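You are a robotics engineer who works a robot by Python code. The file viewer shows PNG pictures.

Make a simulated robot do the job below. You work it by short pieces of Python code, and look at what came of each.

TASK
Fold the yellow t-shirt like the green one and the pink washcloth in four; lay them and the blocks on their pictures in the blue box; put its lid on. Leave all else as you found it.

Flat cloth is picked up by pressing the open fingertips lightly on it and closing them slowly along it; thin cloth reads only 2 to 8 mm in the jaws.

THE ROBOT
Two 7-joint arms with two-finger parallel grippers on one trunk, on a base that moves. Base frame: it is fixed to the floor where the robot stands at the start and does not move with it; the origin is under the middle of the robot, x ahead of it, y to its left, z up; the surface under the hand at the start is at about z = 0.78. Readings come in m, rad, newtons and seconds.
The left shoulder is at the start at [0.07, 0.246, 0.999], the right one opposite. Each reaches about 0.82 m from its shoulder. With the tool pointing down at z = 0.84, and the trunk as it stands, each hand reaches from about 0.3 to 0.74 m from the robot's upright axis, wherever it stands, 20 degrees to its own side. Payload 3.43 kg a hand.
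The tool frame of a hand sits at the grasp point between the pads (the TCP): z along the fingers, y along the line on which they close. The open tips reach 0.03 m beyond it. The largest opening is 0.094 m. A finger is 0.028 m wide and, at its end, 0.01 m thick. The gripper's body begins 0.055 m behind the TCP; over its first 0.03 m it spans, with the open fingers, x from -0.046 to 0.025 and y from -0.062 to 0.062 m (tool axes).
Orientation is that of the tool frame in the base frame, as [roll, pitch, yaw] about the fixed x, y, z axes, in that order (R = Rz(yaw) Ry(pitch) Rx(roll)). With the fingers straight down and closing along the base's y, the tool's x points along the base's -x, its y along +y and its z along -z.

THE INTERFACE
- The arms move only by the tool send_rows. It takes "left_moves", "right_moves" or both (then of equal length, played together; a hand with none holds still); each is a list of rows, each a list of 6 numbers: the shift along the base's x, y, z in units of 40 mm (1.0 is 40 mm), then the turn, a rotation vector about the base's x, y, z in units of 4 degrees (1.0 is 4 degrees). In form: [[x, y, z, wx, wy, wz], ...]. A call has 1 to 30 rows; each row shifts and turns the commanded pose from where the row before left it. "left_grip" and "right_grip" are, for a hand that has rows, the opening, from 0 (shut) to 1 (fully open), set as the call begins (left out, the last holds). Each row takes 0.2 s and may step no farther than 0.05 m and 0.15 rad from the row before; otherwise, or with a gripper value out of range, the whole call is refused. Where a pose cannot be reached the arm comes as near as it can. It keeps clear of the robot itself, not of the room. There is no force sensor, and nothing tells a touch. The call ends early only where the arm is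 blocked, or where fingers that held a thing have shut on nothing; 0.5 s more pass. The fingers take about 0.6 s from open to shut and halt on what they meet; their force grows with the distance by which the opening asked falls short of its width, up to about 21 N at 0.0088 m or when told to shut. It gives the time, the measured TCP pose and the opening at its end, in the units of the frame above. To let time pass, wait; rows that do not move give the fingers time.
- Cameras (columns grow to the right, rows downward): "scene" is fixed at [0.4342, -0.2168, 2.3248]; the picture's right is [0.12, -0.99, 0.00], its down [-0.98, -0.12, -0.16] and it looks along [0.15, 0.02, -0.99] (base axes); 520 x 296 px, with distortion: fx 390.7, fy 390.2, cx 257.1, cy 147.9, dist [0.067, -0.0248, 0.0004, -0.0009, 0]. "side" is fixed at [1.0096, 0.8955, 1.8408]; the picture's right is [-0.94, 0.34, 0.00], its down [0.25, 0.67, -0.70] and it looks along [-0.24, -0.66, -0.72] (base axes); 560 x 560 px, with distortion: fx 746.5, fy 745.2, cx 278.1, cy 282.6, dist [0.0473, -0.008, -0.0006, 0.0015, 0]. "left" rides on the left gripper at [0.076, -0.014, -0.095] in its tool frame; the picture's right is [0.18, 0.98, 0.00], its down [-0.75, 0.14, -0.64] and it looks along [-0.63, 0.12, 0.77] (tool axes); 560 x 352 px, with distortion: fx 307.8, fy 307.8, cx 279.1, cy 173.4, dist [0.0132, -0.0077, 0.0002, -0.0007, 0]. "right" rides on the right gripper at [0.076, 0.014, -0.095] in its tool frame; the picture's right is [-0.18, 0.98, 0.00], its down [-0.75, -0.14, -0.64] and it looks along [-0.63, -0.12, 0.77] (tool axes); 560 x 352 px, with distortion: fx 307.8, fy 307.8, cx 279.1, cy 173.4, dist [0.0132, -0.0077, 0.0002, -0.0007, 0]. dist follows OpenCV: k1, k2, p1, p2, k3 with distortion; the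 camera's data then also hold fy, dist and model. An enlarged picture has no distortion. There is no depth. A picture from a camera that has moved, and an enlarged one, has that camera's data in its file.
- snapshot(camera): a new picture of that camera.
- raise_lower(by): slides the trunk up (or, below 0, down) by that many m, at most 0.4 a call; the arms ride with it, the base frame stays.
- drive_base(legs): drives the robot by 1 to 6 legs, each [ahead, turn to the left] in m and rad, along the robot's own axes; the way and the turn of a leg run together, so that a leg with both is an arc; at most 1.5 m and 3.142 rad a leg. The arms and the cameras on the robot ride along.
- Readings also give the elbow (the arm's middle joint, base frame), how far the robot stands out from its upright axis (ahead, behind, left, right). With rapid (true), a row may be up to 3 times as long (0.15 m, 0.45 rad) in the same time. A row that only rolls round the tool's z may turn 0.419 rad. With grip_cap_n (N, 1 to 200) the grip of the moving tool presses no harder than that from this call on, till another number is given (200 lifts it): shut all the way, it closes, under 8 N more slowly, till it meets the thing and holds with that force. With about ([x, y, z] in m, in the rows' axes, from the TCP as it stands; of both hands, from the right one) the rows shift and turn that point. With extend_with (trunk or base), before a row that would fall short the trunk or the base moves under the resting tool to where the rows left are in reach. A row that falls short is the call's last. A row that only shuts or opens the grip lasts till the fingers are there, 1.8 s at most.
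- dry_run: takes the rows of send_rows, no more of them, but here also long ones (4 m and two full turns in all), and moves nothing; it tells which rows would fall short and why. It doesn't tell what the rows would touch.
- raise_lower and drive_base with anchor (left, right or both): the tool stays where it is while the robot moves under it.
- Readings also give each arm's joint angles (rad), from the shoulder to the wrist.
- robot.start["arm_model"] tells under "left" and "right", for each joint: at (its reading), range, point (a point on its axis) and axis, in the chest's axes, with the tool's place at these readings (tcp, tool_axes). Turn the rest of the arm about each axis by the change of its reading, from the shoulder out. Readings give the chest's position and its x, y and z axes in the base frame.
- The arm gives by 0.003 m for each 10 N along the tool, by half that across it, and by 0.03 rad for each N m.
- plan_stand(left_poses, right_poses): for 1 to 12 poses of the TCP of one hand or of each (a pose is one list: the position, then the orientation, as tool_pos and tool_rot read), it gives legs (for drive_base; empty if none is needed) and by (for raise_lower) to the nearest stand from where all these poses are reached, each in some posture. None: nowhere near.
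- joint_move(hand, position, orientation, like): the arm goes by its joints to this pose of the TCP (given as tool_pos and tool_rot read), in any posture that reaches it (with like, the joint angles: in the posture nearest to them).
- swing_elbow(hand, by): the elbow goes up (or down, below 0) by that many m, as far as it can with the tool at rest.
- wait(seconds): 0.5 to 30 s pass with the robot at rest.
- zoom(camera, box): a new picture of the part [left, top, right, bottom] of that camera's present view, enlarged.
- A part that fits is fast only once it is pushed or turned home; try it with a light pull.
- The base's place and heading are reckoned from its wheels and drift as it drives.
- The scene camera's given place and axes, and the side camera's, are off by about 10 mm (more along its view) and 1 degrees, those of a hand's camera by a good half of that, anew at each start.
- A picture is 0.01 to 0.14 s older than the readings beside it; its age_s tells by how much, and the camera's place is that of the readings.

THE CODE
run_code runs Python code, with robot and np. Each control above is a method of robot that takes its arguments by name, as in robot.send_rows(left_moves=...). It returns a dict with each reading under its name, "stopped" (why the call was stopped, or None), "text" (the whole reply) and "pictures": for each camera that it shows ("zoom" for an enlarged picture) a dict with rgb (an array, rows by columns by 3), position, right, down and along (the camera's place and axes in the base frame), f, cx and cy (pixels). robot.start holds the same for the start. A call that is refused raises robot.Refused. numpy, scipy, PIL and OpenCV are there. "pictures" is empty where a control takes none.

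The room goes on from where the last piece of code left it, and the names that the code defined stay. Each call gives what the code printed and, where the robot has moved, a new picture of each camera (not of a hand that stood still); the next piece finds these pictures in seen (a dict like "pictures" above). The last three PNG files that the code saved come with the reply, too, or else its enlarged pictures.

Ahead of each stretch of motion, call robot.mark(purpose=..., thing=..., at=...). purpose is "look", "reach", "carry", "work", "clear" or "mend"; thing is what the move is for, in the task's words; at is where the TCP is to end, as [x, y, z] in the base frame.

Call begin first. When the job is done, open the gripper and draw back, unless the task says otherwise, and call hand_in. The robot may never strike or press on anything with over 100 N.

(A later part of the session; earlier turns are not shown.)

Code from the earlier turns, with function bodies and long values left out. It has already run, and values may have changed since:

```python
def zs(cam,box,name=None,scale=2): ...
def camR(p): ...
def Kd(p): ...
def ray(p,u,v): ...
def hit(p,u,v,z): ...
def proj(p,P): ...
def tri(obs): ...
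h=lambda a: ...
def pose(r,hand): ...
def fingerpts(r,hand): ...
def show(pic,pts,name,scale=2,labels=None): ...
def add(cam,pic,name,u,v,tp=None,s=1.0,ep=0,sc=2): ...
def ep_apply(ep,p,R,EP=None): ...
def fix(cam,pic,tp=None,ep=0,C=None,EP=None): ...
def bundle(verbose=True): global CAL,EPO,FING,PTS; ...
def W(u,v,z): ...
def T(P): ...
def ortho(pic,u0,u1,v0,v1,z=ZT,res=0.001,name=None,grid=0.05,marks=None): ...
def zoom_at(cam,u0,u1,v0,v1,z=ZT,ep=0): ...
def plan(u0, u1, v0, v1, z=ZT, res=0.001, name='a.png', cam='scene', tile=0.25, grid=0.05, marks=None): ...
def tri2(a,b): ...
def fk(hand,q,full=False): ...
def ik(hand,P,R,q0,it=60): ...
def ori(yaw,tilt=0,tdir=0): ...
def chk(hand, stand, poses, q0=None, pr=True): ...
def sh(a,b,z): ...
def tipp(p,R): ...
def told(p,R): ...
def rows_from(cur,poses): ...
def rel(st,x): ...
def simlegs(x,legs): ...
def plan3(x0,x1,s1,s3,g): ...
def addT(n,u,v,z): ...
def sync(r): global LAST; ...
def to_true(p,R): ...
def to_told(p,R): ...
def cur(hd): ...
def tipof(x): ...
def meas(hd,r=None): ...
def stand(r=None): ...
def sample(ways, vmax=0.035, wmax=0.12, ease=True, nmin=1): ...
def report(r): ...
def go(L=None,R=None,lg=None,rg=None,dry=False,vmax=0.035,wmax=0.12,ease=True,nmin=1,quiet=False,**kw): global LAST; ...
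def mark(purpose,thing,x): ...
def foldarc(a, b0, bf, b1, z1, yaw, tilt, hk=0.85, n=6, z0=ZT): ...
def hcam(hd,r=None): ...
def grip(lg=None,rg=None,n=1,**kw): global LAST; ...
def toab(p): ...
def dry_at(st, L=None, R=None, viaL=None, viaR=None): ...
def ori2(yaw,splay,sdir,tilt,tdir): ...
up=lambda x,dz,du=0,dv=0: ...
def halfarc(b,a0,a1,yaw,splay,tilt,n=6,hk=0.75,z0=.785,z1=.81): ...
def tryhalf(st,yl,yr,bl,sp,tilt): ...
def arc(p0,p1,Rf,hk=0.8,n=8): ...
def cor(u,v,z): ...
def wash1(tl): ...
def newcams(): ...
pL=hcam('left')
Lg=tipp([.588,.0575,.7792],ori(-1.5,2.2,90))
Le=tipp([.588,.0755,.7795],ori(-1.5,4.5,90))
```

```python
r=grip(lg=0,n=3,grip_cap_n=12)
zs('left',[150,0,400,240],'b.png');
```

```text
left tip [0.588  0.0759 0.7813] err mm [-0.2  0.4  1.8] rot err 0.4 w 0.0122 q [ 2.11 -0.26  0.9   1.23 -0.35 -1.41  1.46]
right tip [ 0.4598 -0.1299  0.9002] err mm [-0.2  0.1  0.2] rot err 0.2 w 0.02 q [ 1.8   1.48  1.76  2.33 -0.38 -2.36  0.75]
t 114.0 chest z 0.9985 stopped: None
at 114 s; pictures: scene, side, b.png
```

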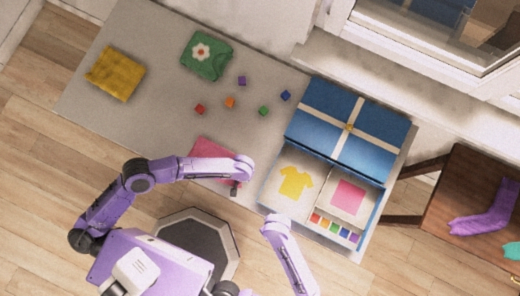

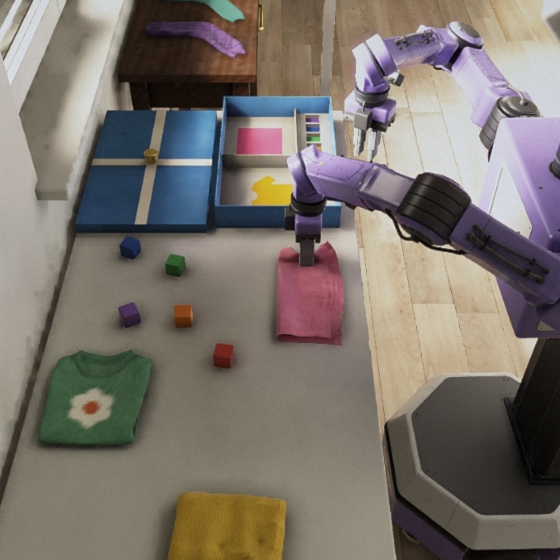

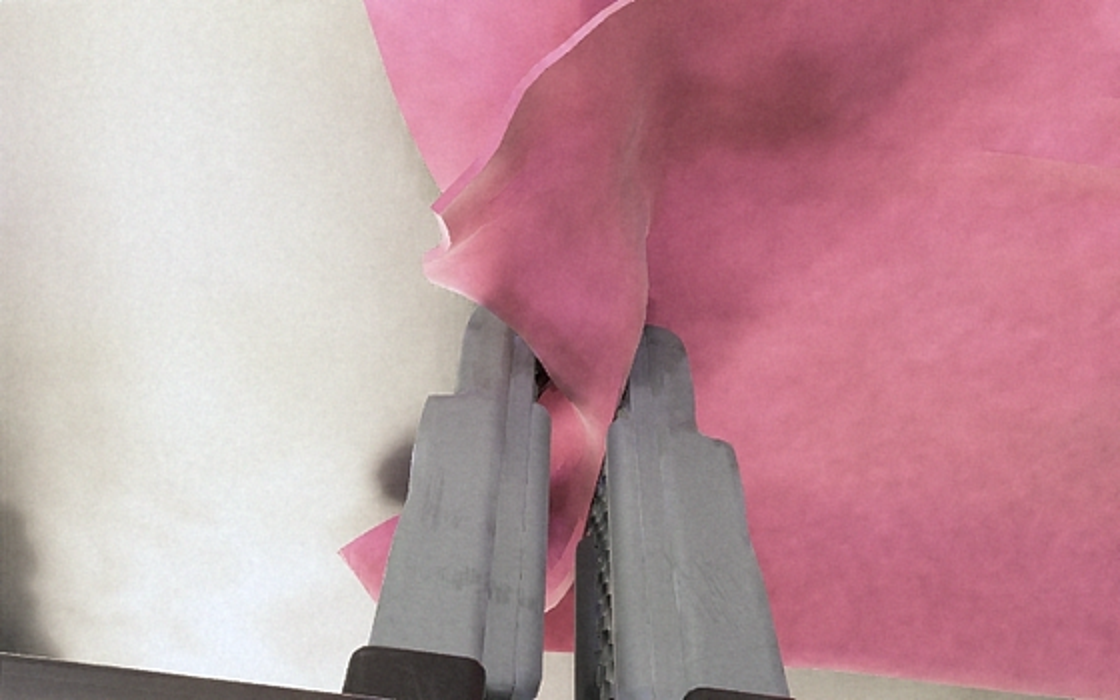

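```python
r=go(L=[up(cur('left'),.0012)],lg=0,nmin=4,ease=False,grip_cap_n=200)
zs('left',[150,0,400,240],'b.png');
```

```text
left tip [0.588  0.0761 0.7814] err mm [0.1 0.7 0.7] rot err 0.2 w 0.0111 q [ 2.11 -0.26  0.9   1.22 -0.35 -1.42  1.45]
right tip [ 0.4599 -0.1299  0.9002] err mm [-0.2  0.   0.2] rot err 0.2 w 0.02 q [ 1.8   1.48  1.76  2.33 -0.38 -2.36  0.75]
t 114.9 chest z 0.9985 stopped: None
at 115 s; pictures: scene, side, b.png
```

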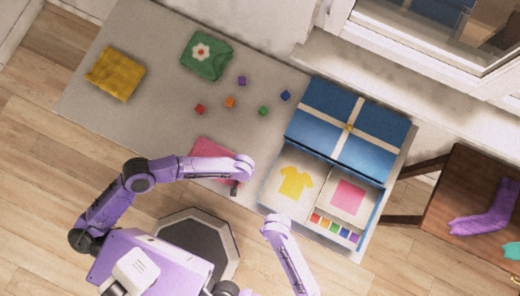

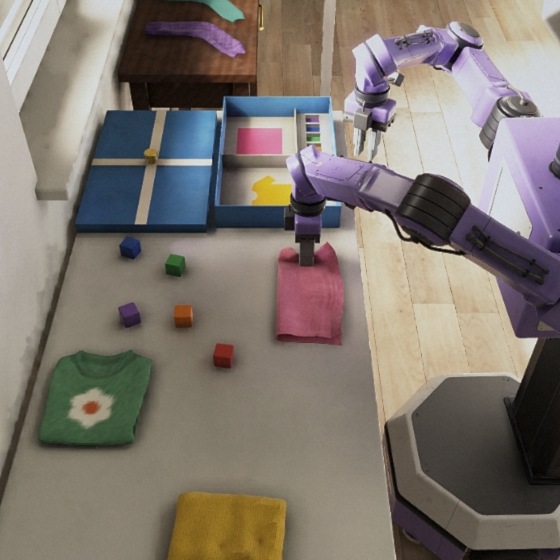

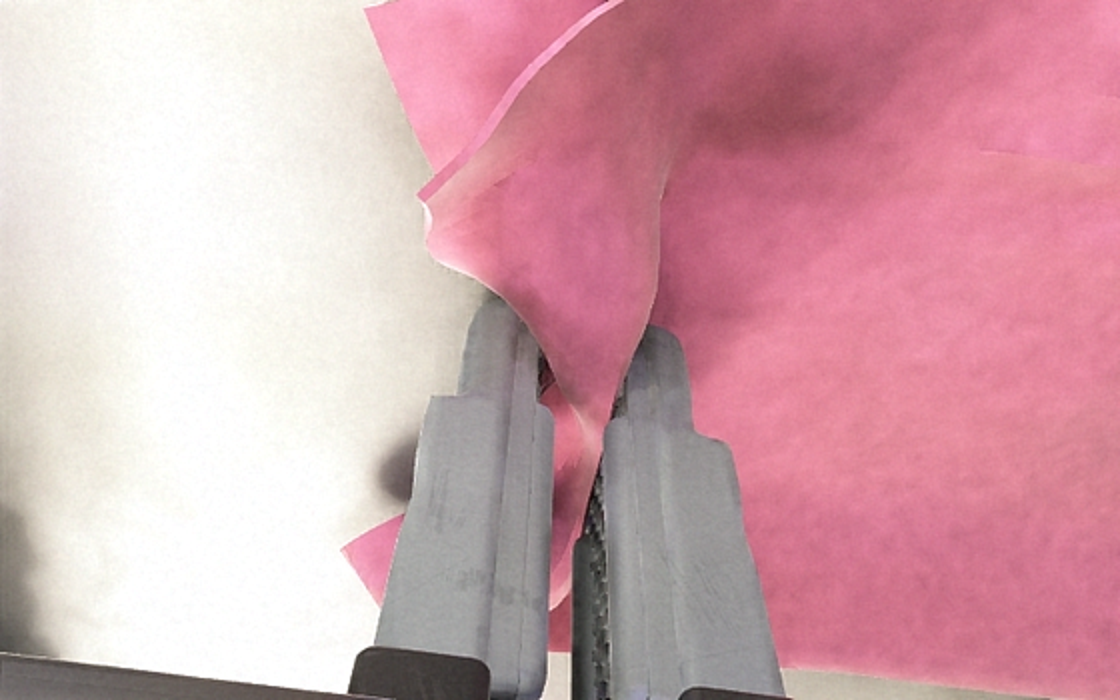

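```python
mark('work','pink washcloth',tipp([.588,.082,.815],ori(-1.5)))
r=go(L=[tipp([.588,.082,.815],ori(-1.5))],vmax=0.014)
zs('left',[150,0,400,240],'a.png'); zs('side',[255,215,355,315],'b.png');
```

```text
left tip [0.5877 0.0816 0.815 ] err mm [-0.2 -0.6  0. ] rot err 0.4 w 0.0111 q [ 2.18 -0.17  0.94  1.3  -0.32 -1.39  1.42]
right tip [ 0.4601 -0.1299  0.9   ] err mm [ 0.1  0.  -0. ] rot err 0.1 w 0.02 q [ 1.8   1.48  1.76  2.33 -0.38 -2.36  0.75]
t 116.4 chest z 0.9985 stopped: None
at 116 s; pictures: scene, left, side, a.png, b.png
```

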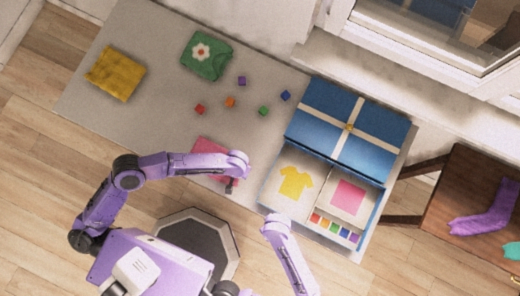

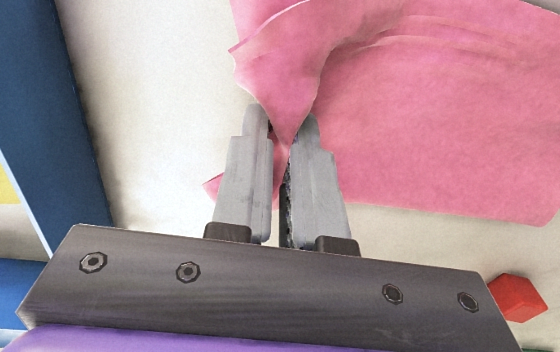

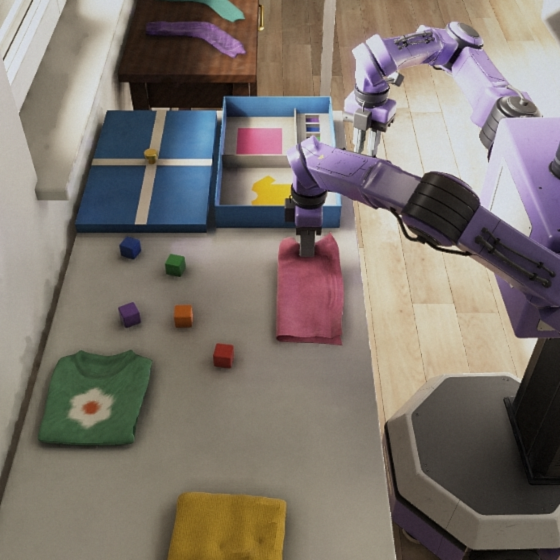

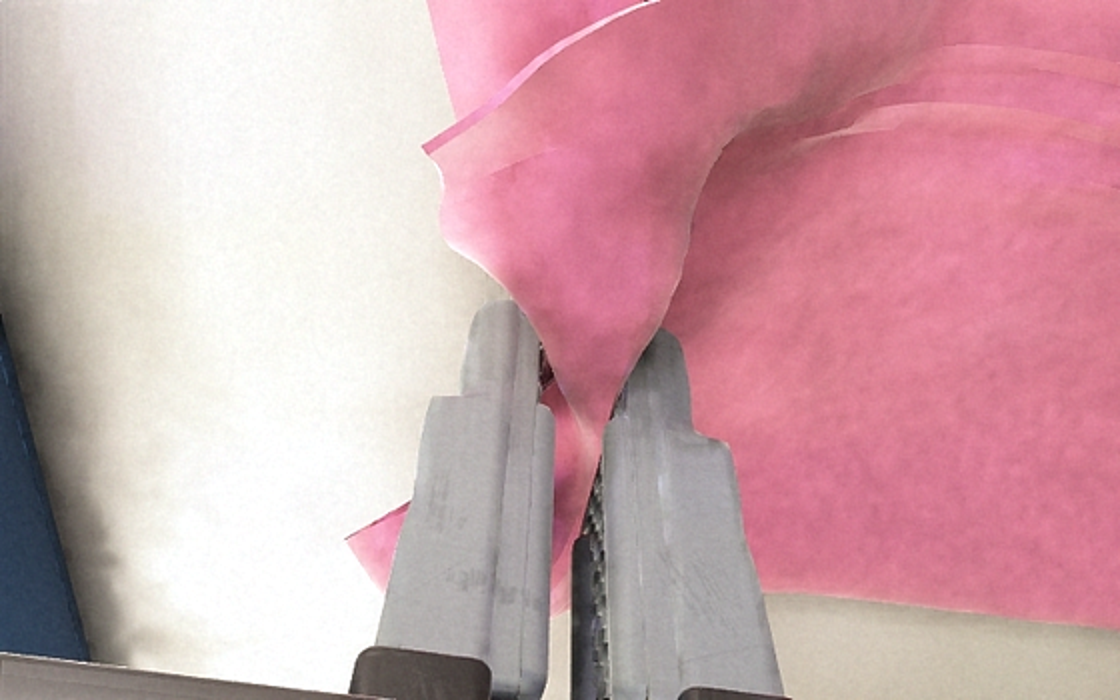

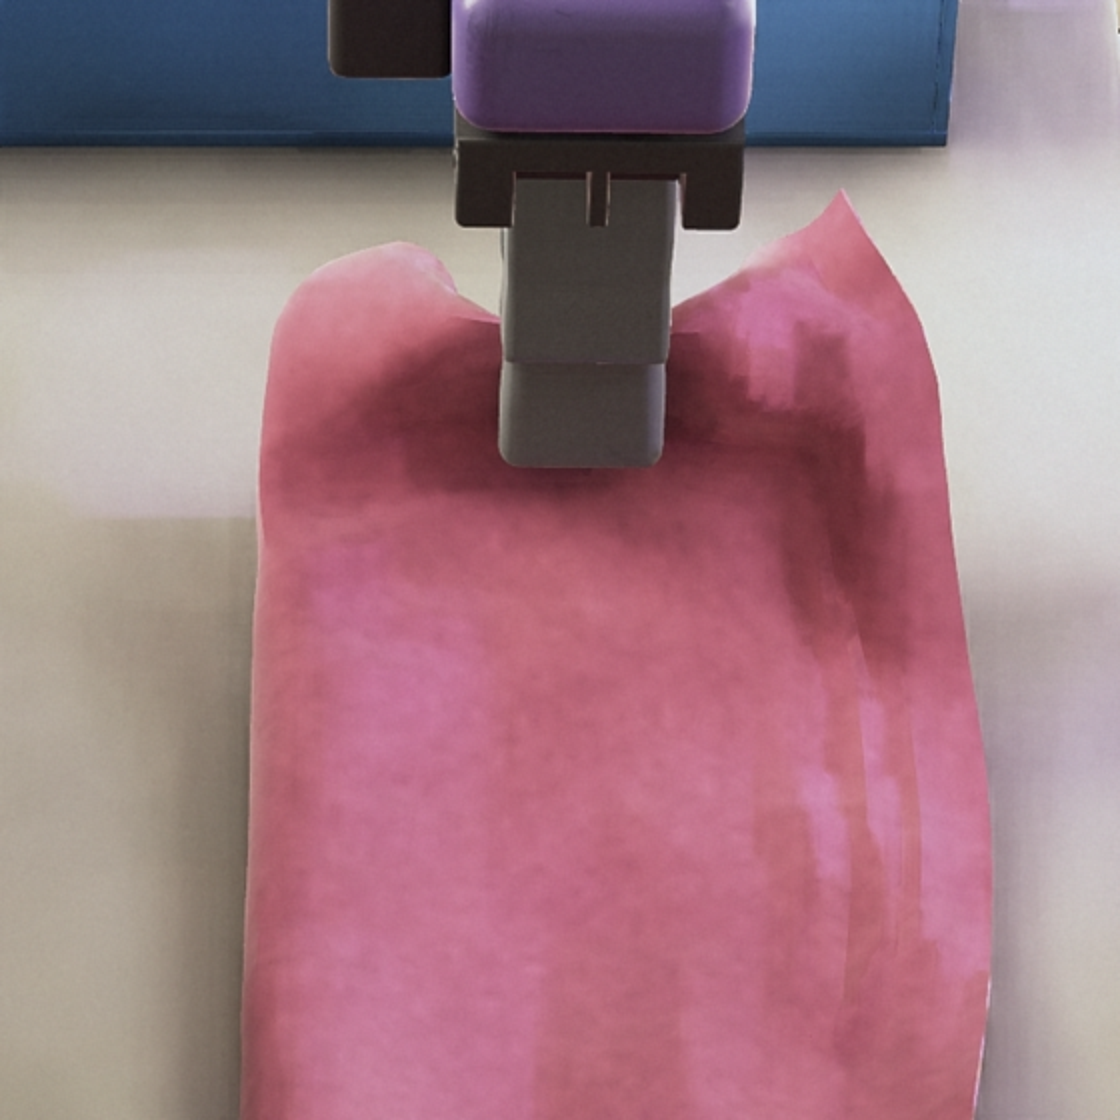

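```python
Lw=arc([.588,.078,.783],[.591,.251,.802],lambda f:ori(-1.5,max(0,42*(f-.12)/.88),-91.5),hk=.85)[1:]
print([tipof(x).round(3) for x in Lw])
mark('work','pink washcloth',Lw[-1])
r=go(L=Lw,vmax=0.02)
o=plan(0.47,0.72,0.08,0.36,z=0.786,res=0.0003,name='a.png',tile=0.2)
zs('side',[255,250,375,370],'b.png'); zs('left',[100,0,450,220],'c.png');
```

```text
[array([0.588, 0.103, 0.84 ]), array([0.589, 0.131, 0.858]), array([0.589, 0.164, 0.866]), array([0.59 , 0.198, 0.863]), array([0.591, 0.226, 0.849]), array([0.591, 0.244, 0.828]), array([0.591, 0.251, 0.802])]
left tip [0.5908 0.2507 0.8021] err mm [-0.4 -0.3  0.1] rot err 0.3 w 0.0105 q [ 1.96  0.87  1.    1.85 -0.47 -0.93  0.71]
right tip [ 0.4601 -0.1298  0.9   ] err mm [ 0.1  0.2 -0. ] rot err 0.2 w 0.02 q [ 1.8   1.48  1.76  2.32 -0.38 -2.36  0.75]
t 119.5 chest z 0.9982 stopped: None
at 120 s; pictures: scene, left, side, a.png, b.png, c.png
```

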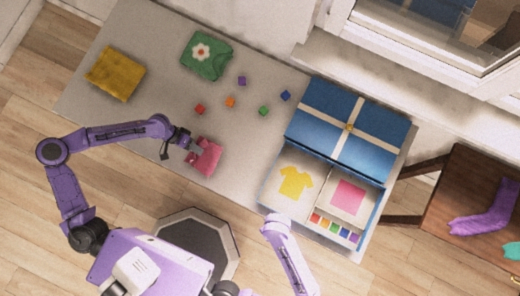

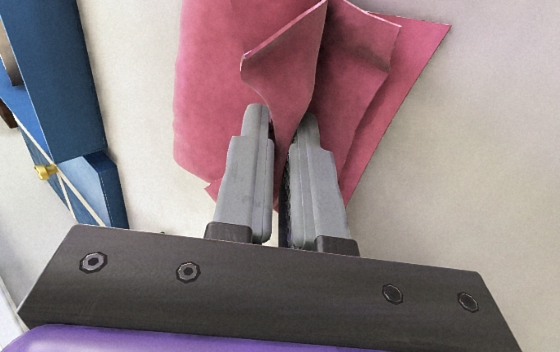

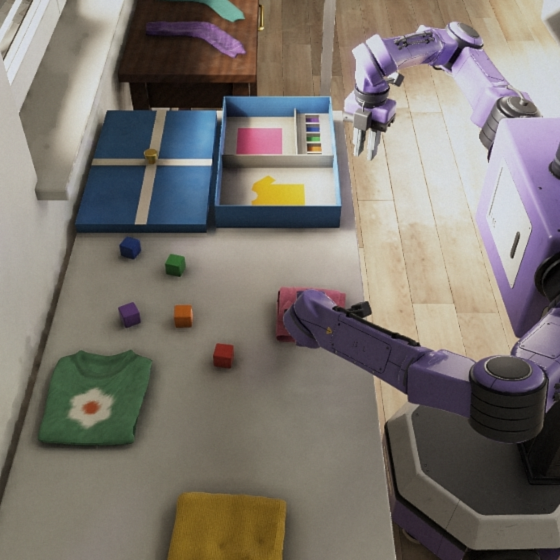

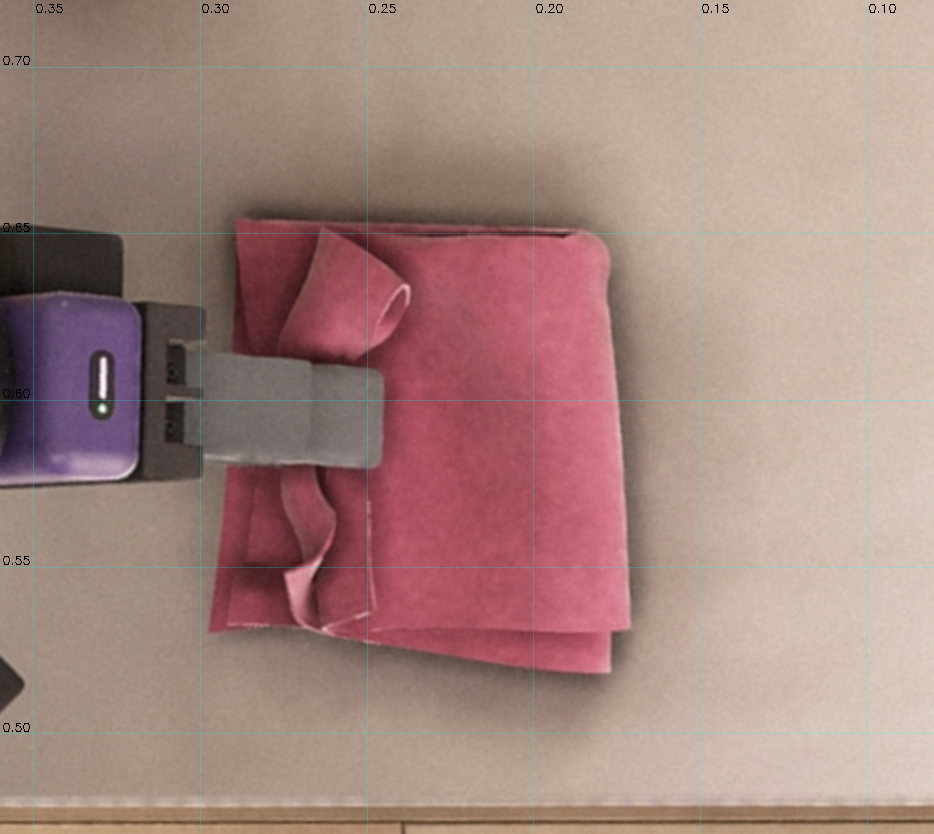

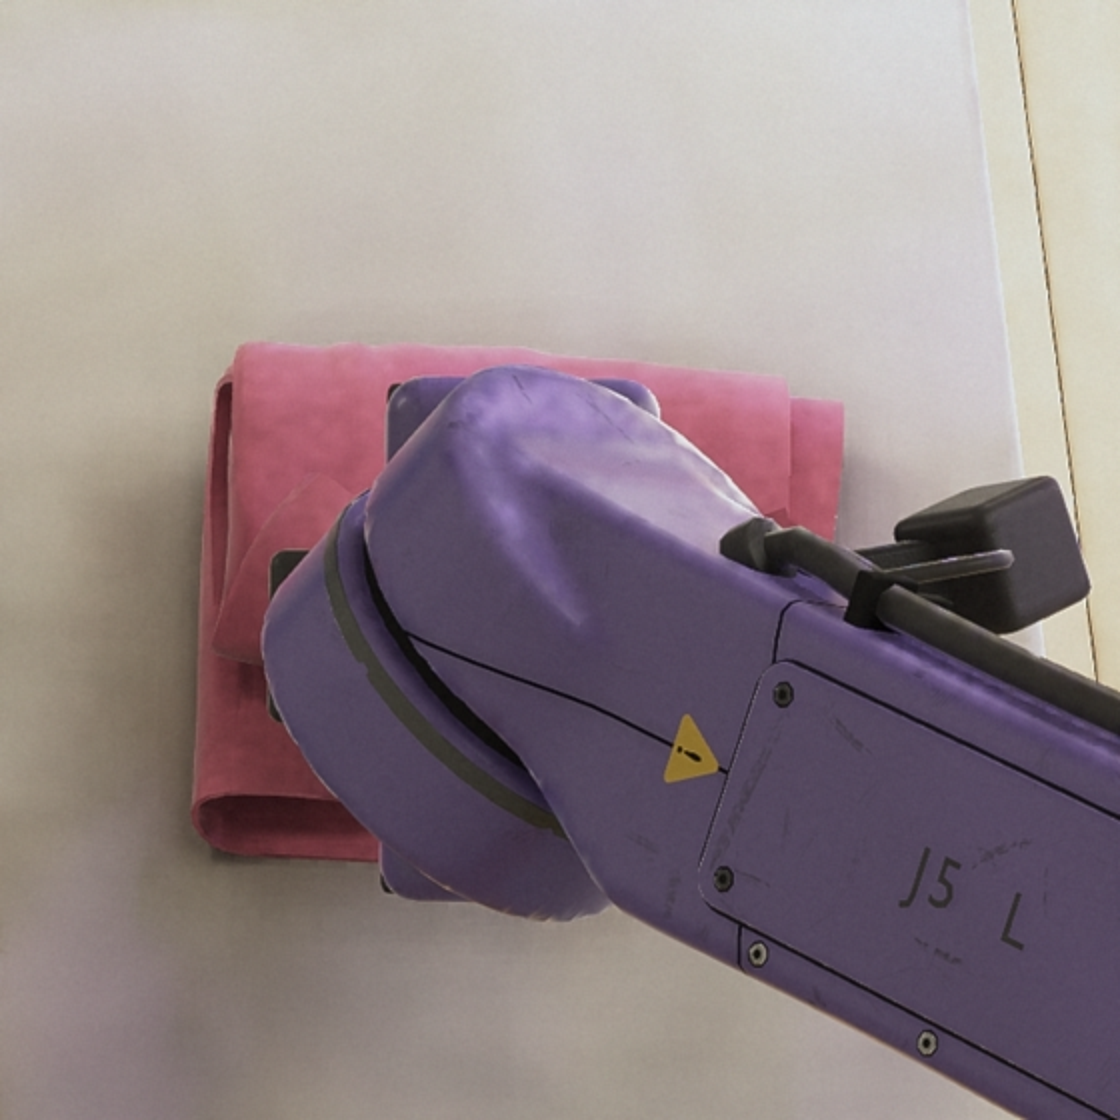

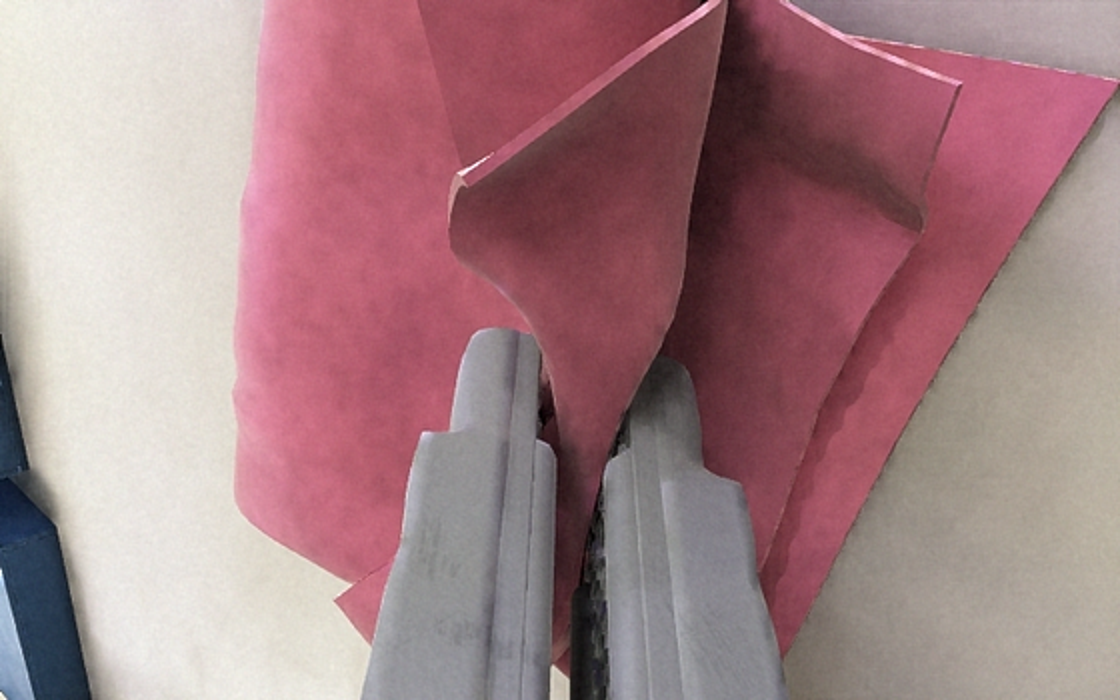

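```python
Lw=[tipp([.591,.268,.803],ori(-1.5,30,-91.5)),tipp([.592,.295,.800],ori(-1.5,15,-91.5)),tipp([.594,.32,.803],ori(-1.5,10,-91.5)),tipp([.615,.38,.86],ori(-3)),tipp([.66,.50,.875],ori(-4))]
mark('clear','pink washcloth',Lw[-1])
r=go(L=Lw,lg=0.02,vmax=0.022)
o=plan(0.47,0.72,0.08,0.36,z=0.786,res=0.0003,name='a.png',tile=0.2)
zs('side',[255,250,375,370],'b.png'); o=plan(0.58,0.88,0.55,0.86,z=0.79,res=0.00035,name='c.png',tile=0.2)
```

```text
left tip [0.6597 0.4998 0.8753] err mm [-0.2 -0.1  0.3] rot err 0.4 w 0.0208 q [ 2.34  0.76  0.71  1.45 -0.49 -1.68  0.82]
right tip [ 0.4601 -0.1299  0.9001] err mm [-0.   0.1  0.1] rot err 0.2 w 0.02 q [ 1.8   1.48  1.76  2.32 -0.38 -2.36  0.75]
t 123.5 chest z 0.9982 stopped: None
at 124 s; pictures: scene, left, side, a.png, b.png, c.png
```

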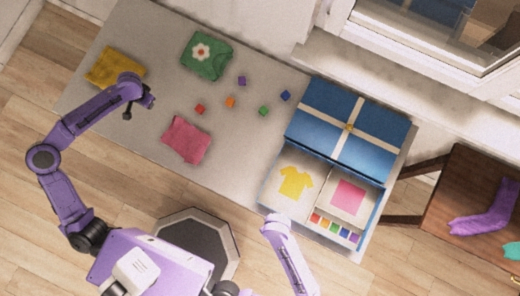

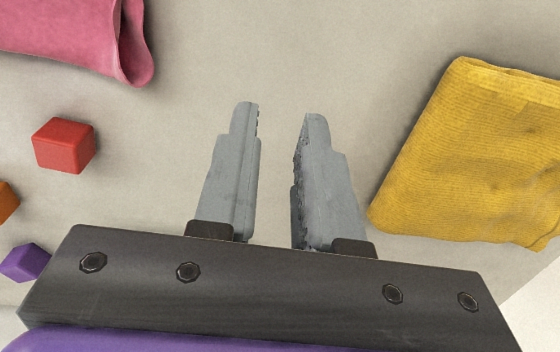

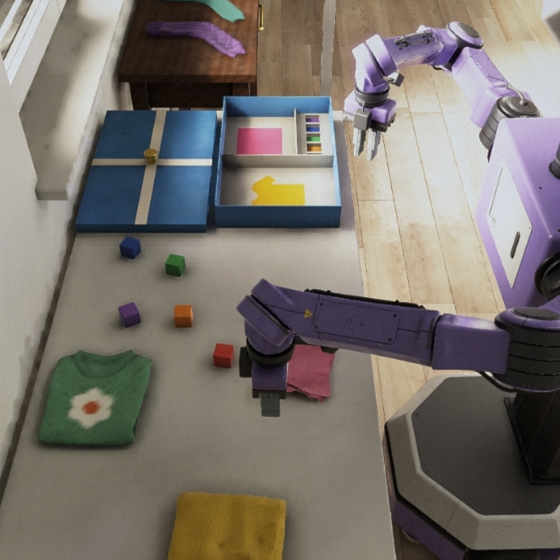

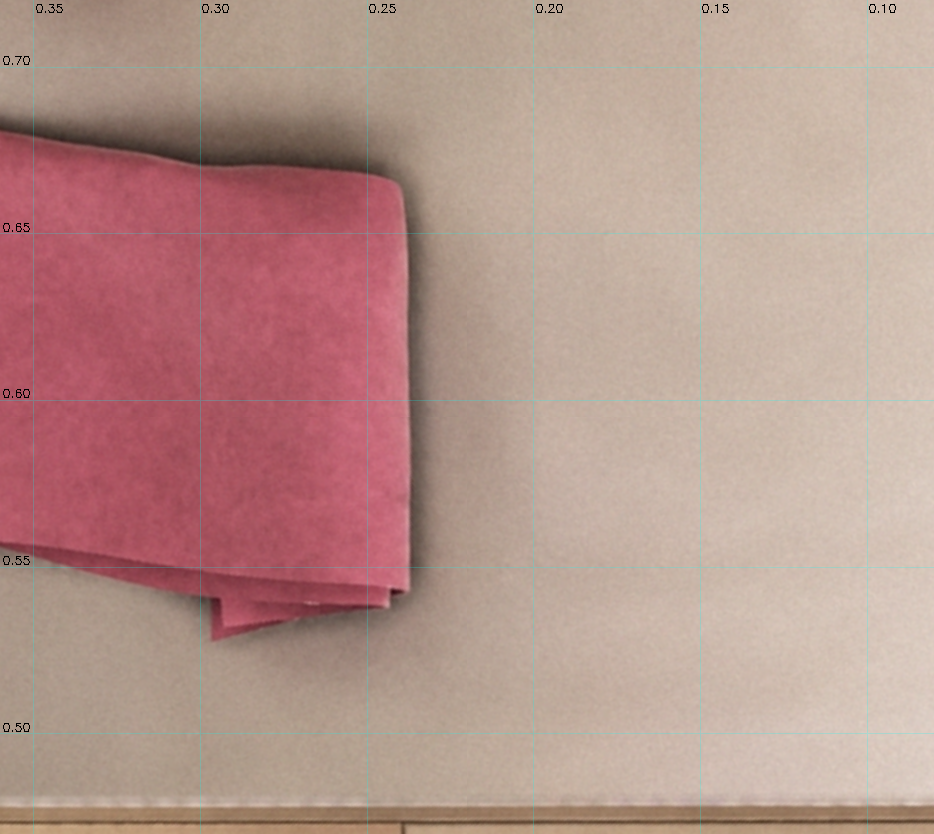

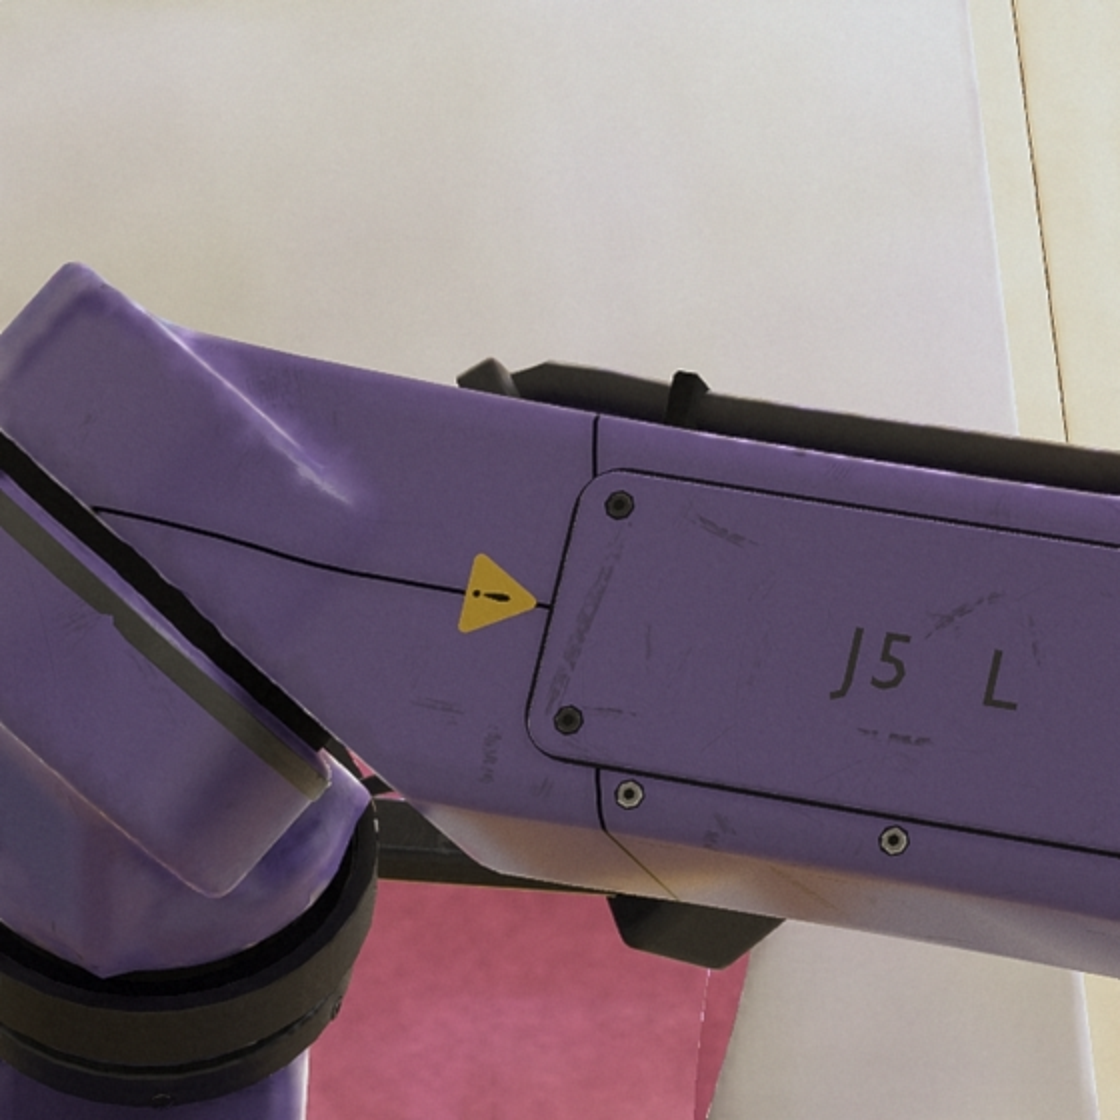

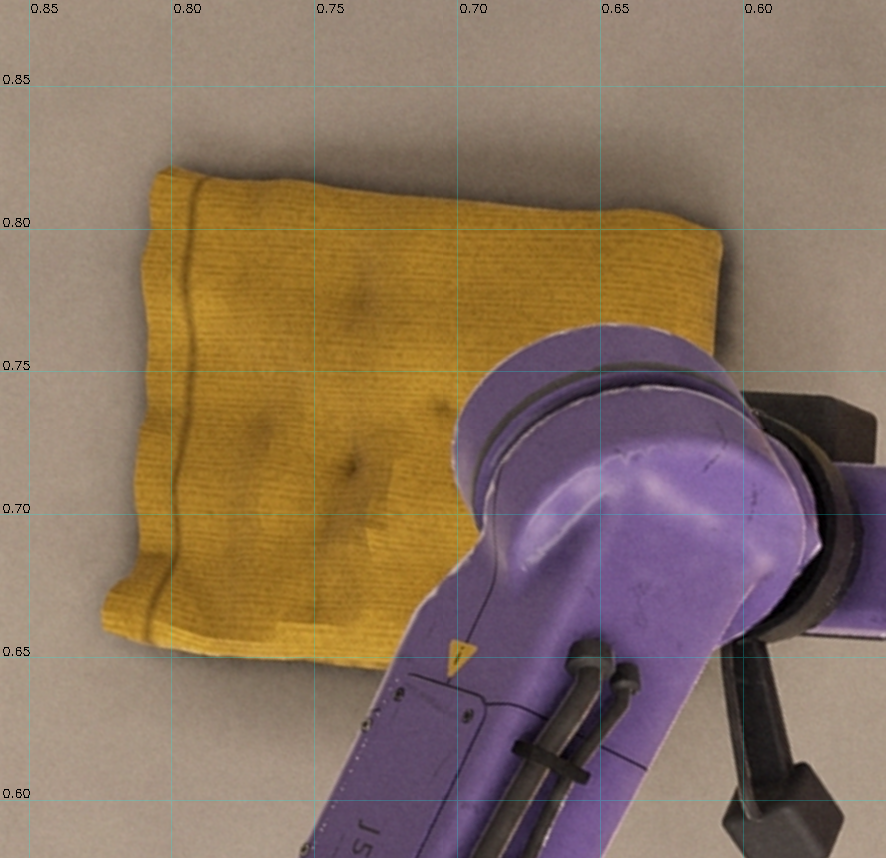

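```python
o=plan(0.47,0.80,0.18,0.52,z=0.786,res=0.00033,name='a.png',tile=0.2)
zs('left',[0,0,200,126],'b.png'); zs('side',[250,320,350,420],'c.png');
```

```text
at 124 s; pictures: a.png, b.png, c.png
```

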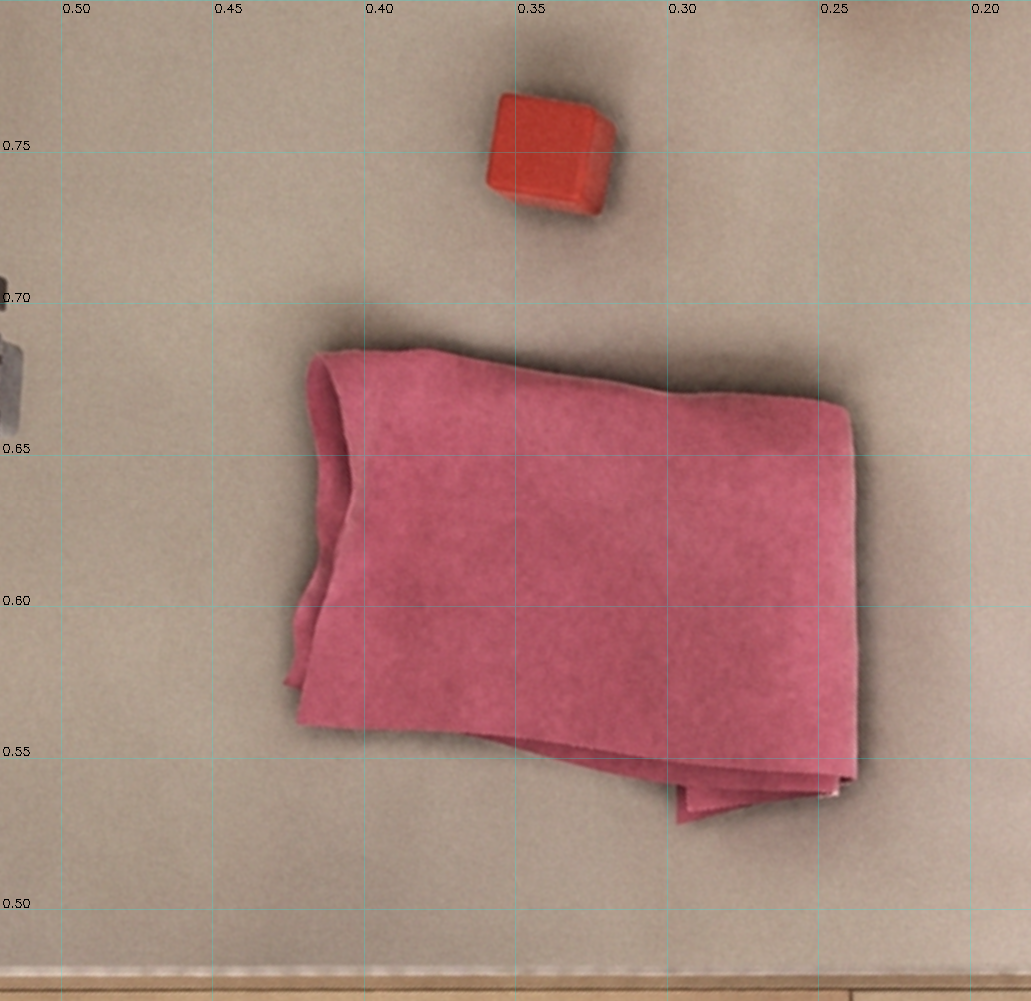

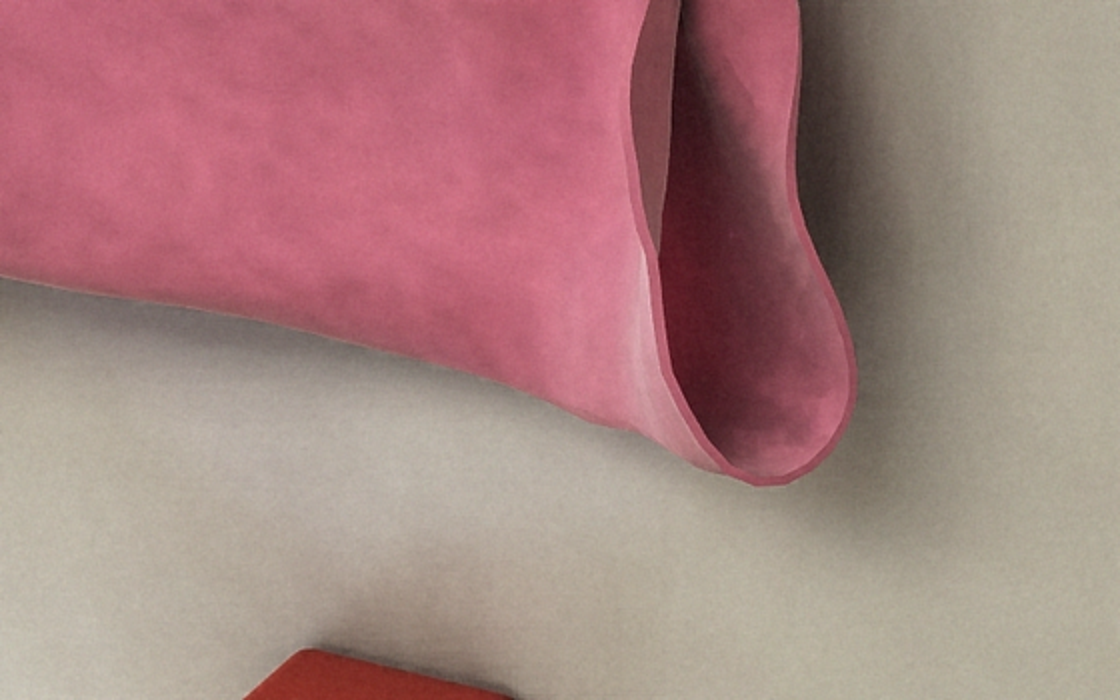

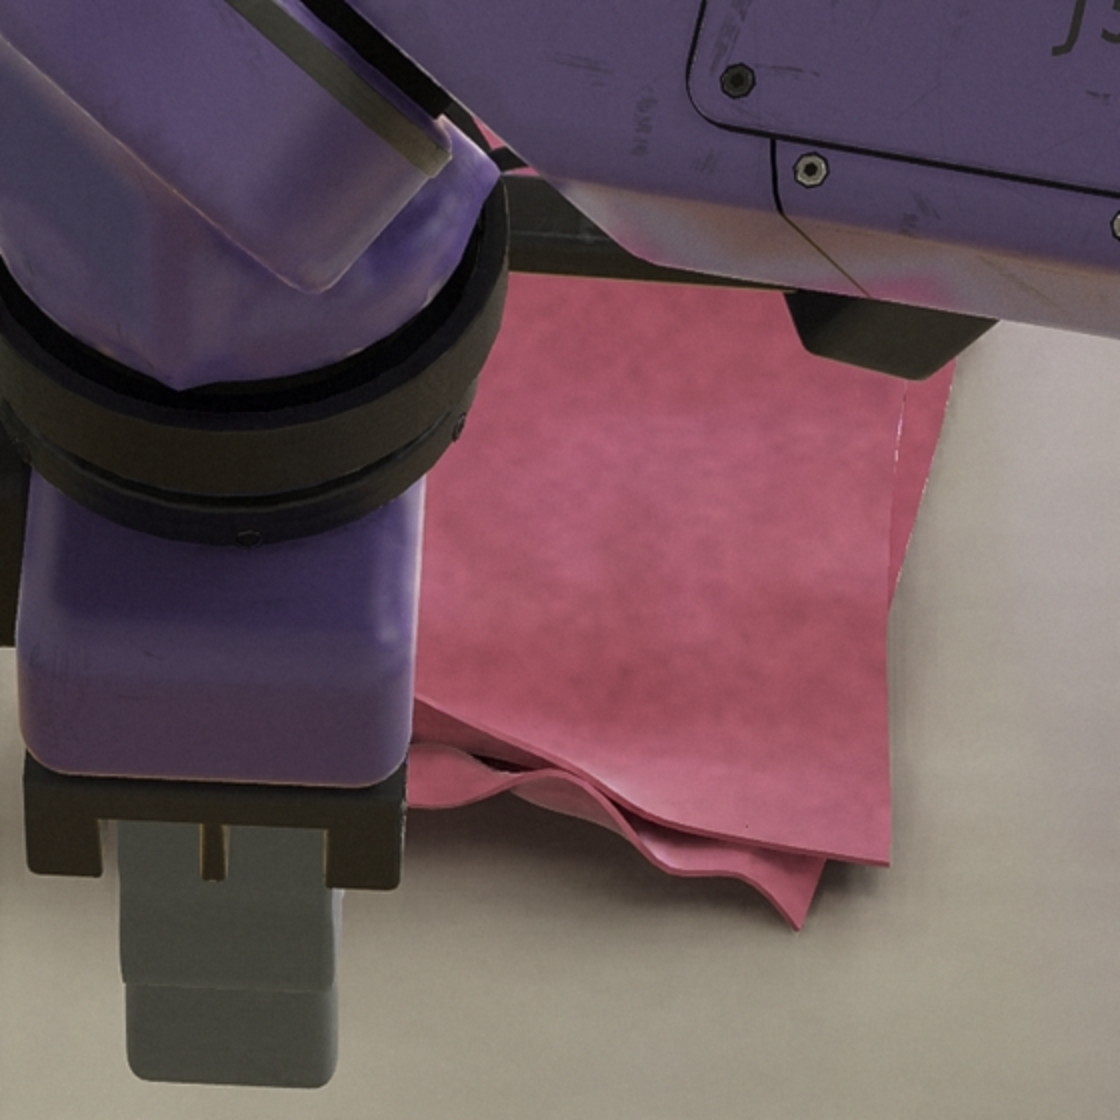

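```python
Lg=tipp([.621,.403,.7793],ori(-6,2,-96))
mark('mend','pink washcloth',Lg)
r=go(L=[up(Lg,.035,.002,.012),Lg],lg=0.046,vmax=0.022)
zs('left',[150,0,400,240],'a.png'); zs('side',[250,320,350,420],'c.png');
```

```text
left tip [0.6204 0.4029 0.7812] err mm [-0.7 -0.2  1.9] rot err 0.2 w 0.0456 q [ 2.22  0.71  0.73  1.73 -0.71 -1.35  0.96]
right tip [ 0.4597 -0.1299  0.9002] err mm [-0.4  0.1  0.2] rot err 0.2 w 0.02 q [ 1.8   1.48  1.76  2.33 -0.38 -2.36  0.75]
t 125.8 chest z 0.9986 stopped: None
at 126 s; pictures: scene, left, side, a.png, c.png
```

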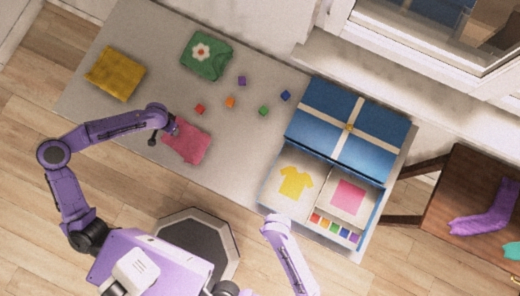

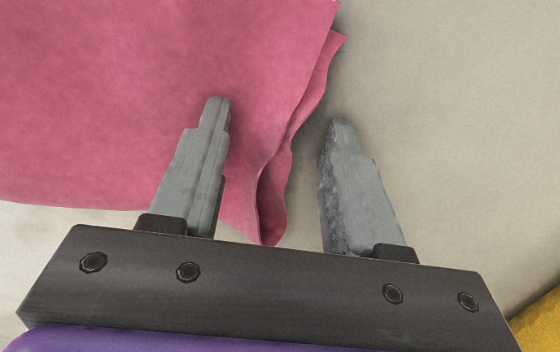

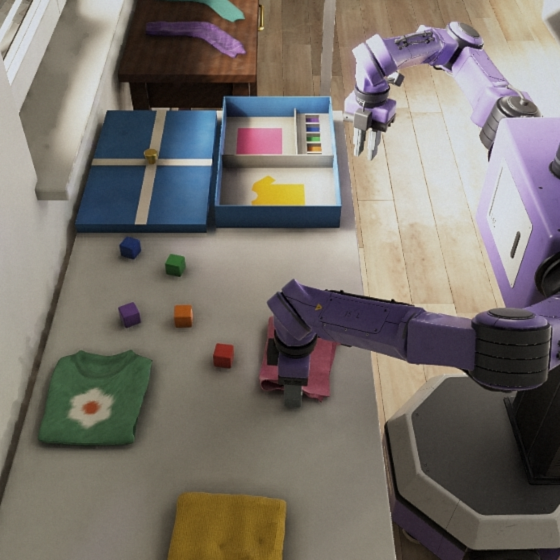

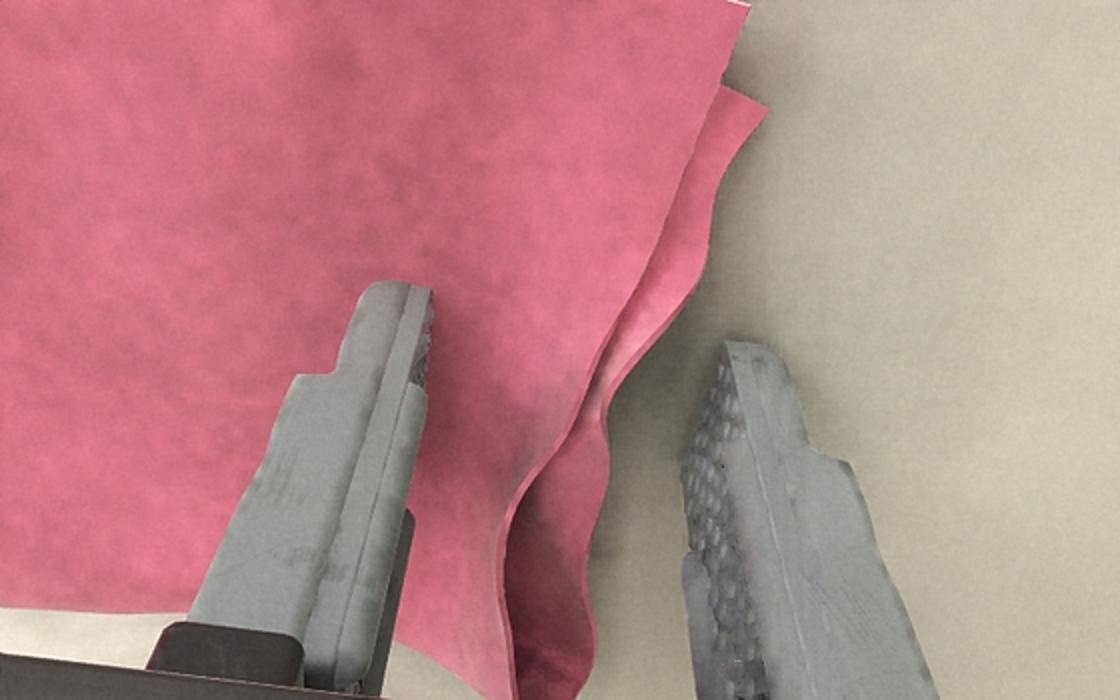

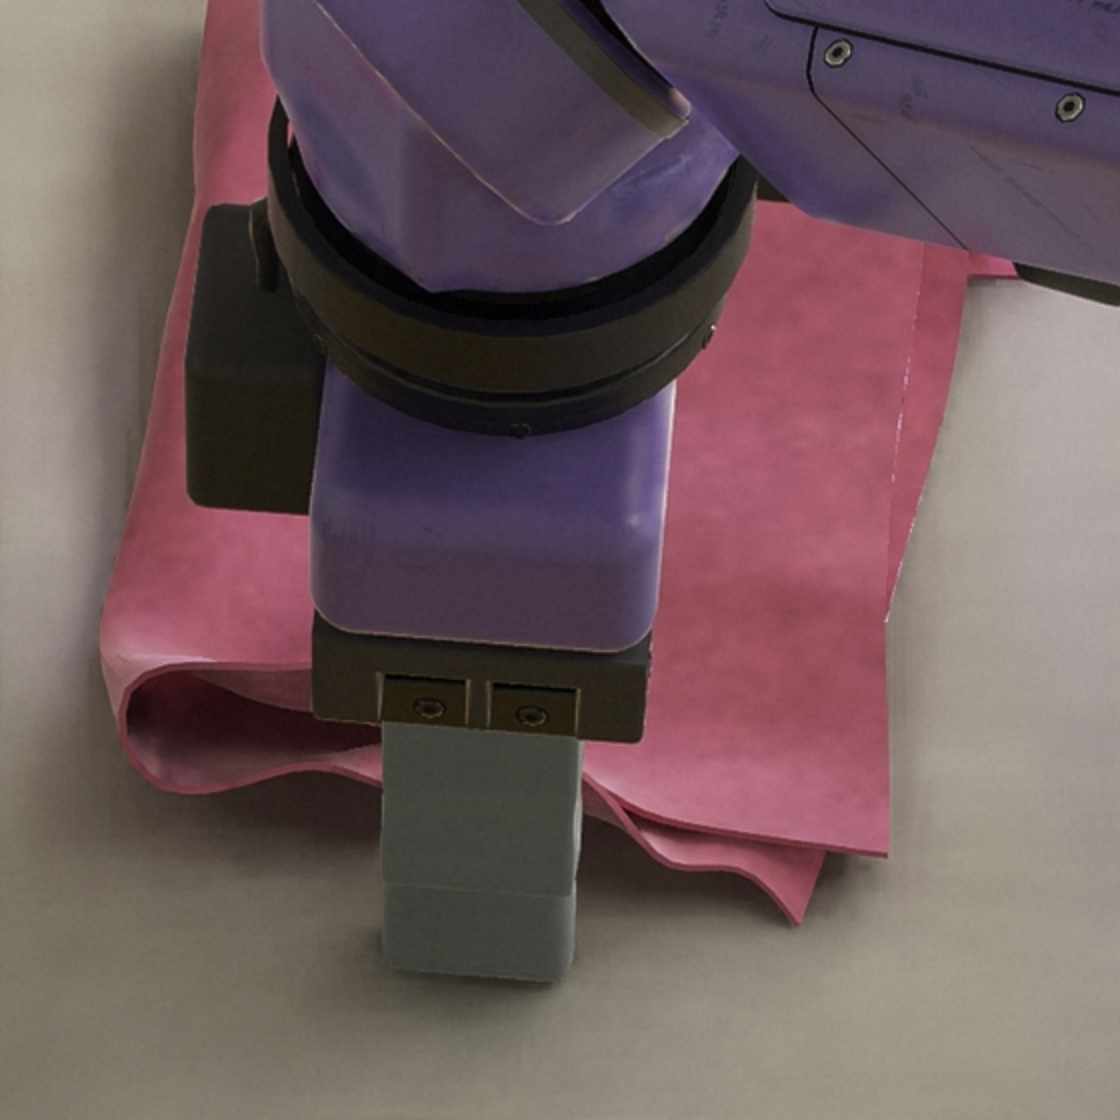

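```python
Le=tipp([.620,.393,.7795],ori(-6,3,-96))
r=go(L=[Le],lg=0,nmin=8,ease=False,grip_cap_n=7.5,quiet=True)
r=grip(lg=0,n=6,grip_cap_n=7.5)
zs('left',[150,0,400,240],'a.png'); zs('side',[250,320,350,420],'c.png');
o=plan(0.47,0.80,0.18,0.52,z=0.786,res=0.00033,name='b.png',tile=0.2)
```

```text
left tip [0.6192 0.3925 0.7819] err mm [-0.9 -0.4  2.4] rot err 0.3 w 0.0032 q [ 2.22  0.7   0.74  1.74 -0.7  -1.33  0.96]
right tip [ 0.4597 -0.1302  0.9001] err mm [-0.4 -0.3  0.1] rot err 0.2 w 0.02 q [ 1.8   1.48  1.76  2.33 -0.38 -2.36  0.75]
t 129.4 chest z 0.9984 stopped: None
at 130 s; pictures: scene, left, side, a.png, c.png, b.png
```

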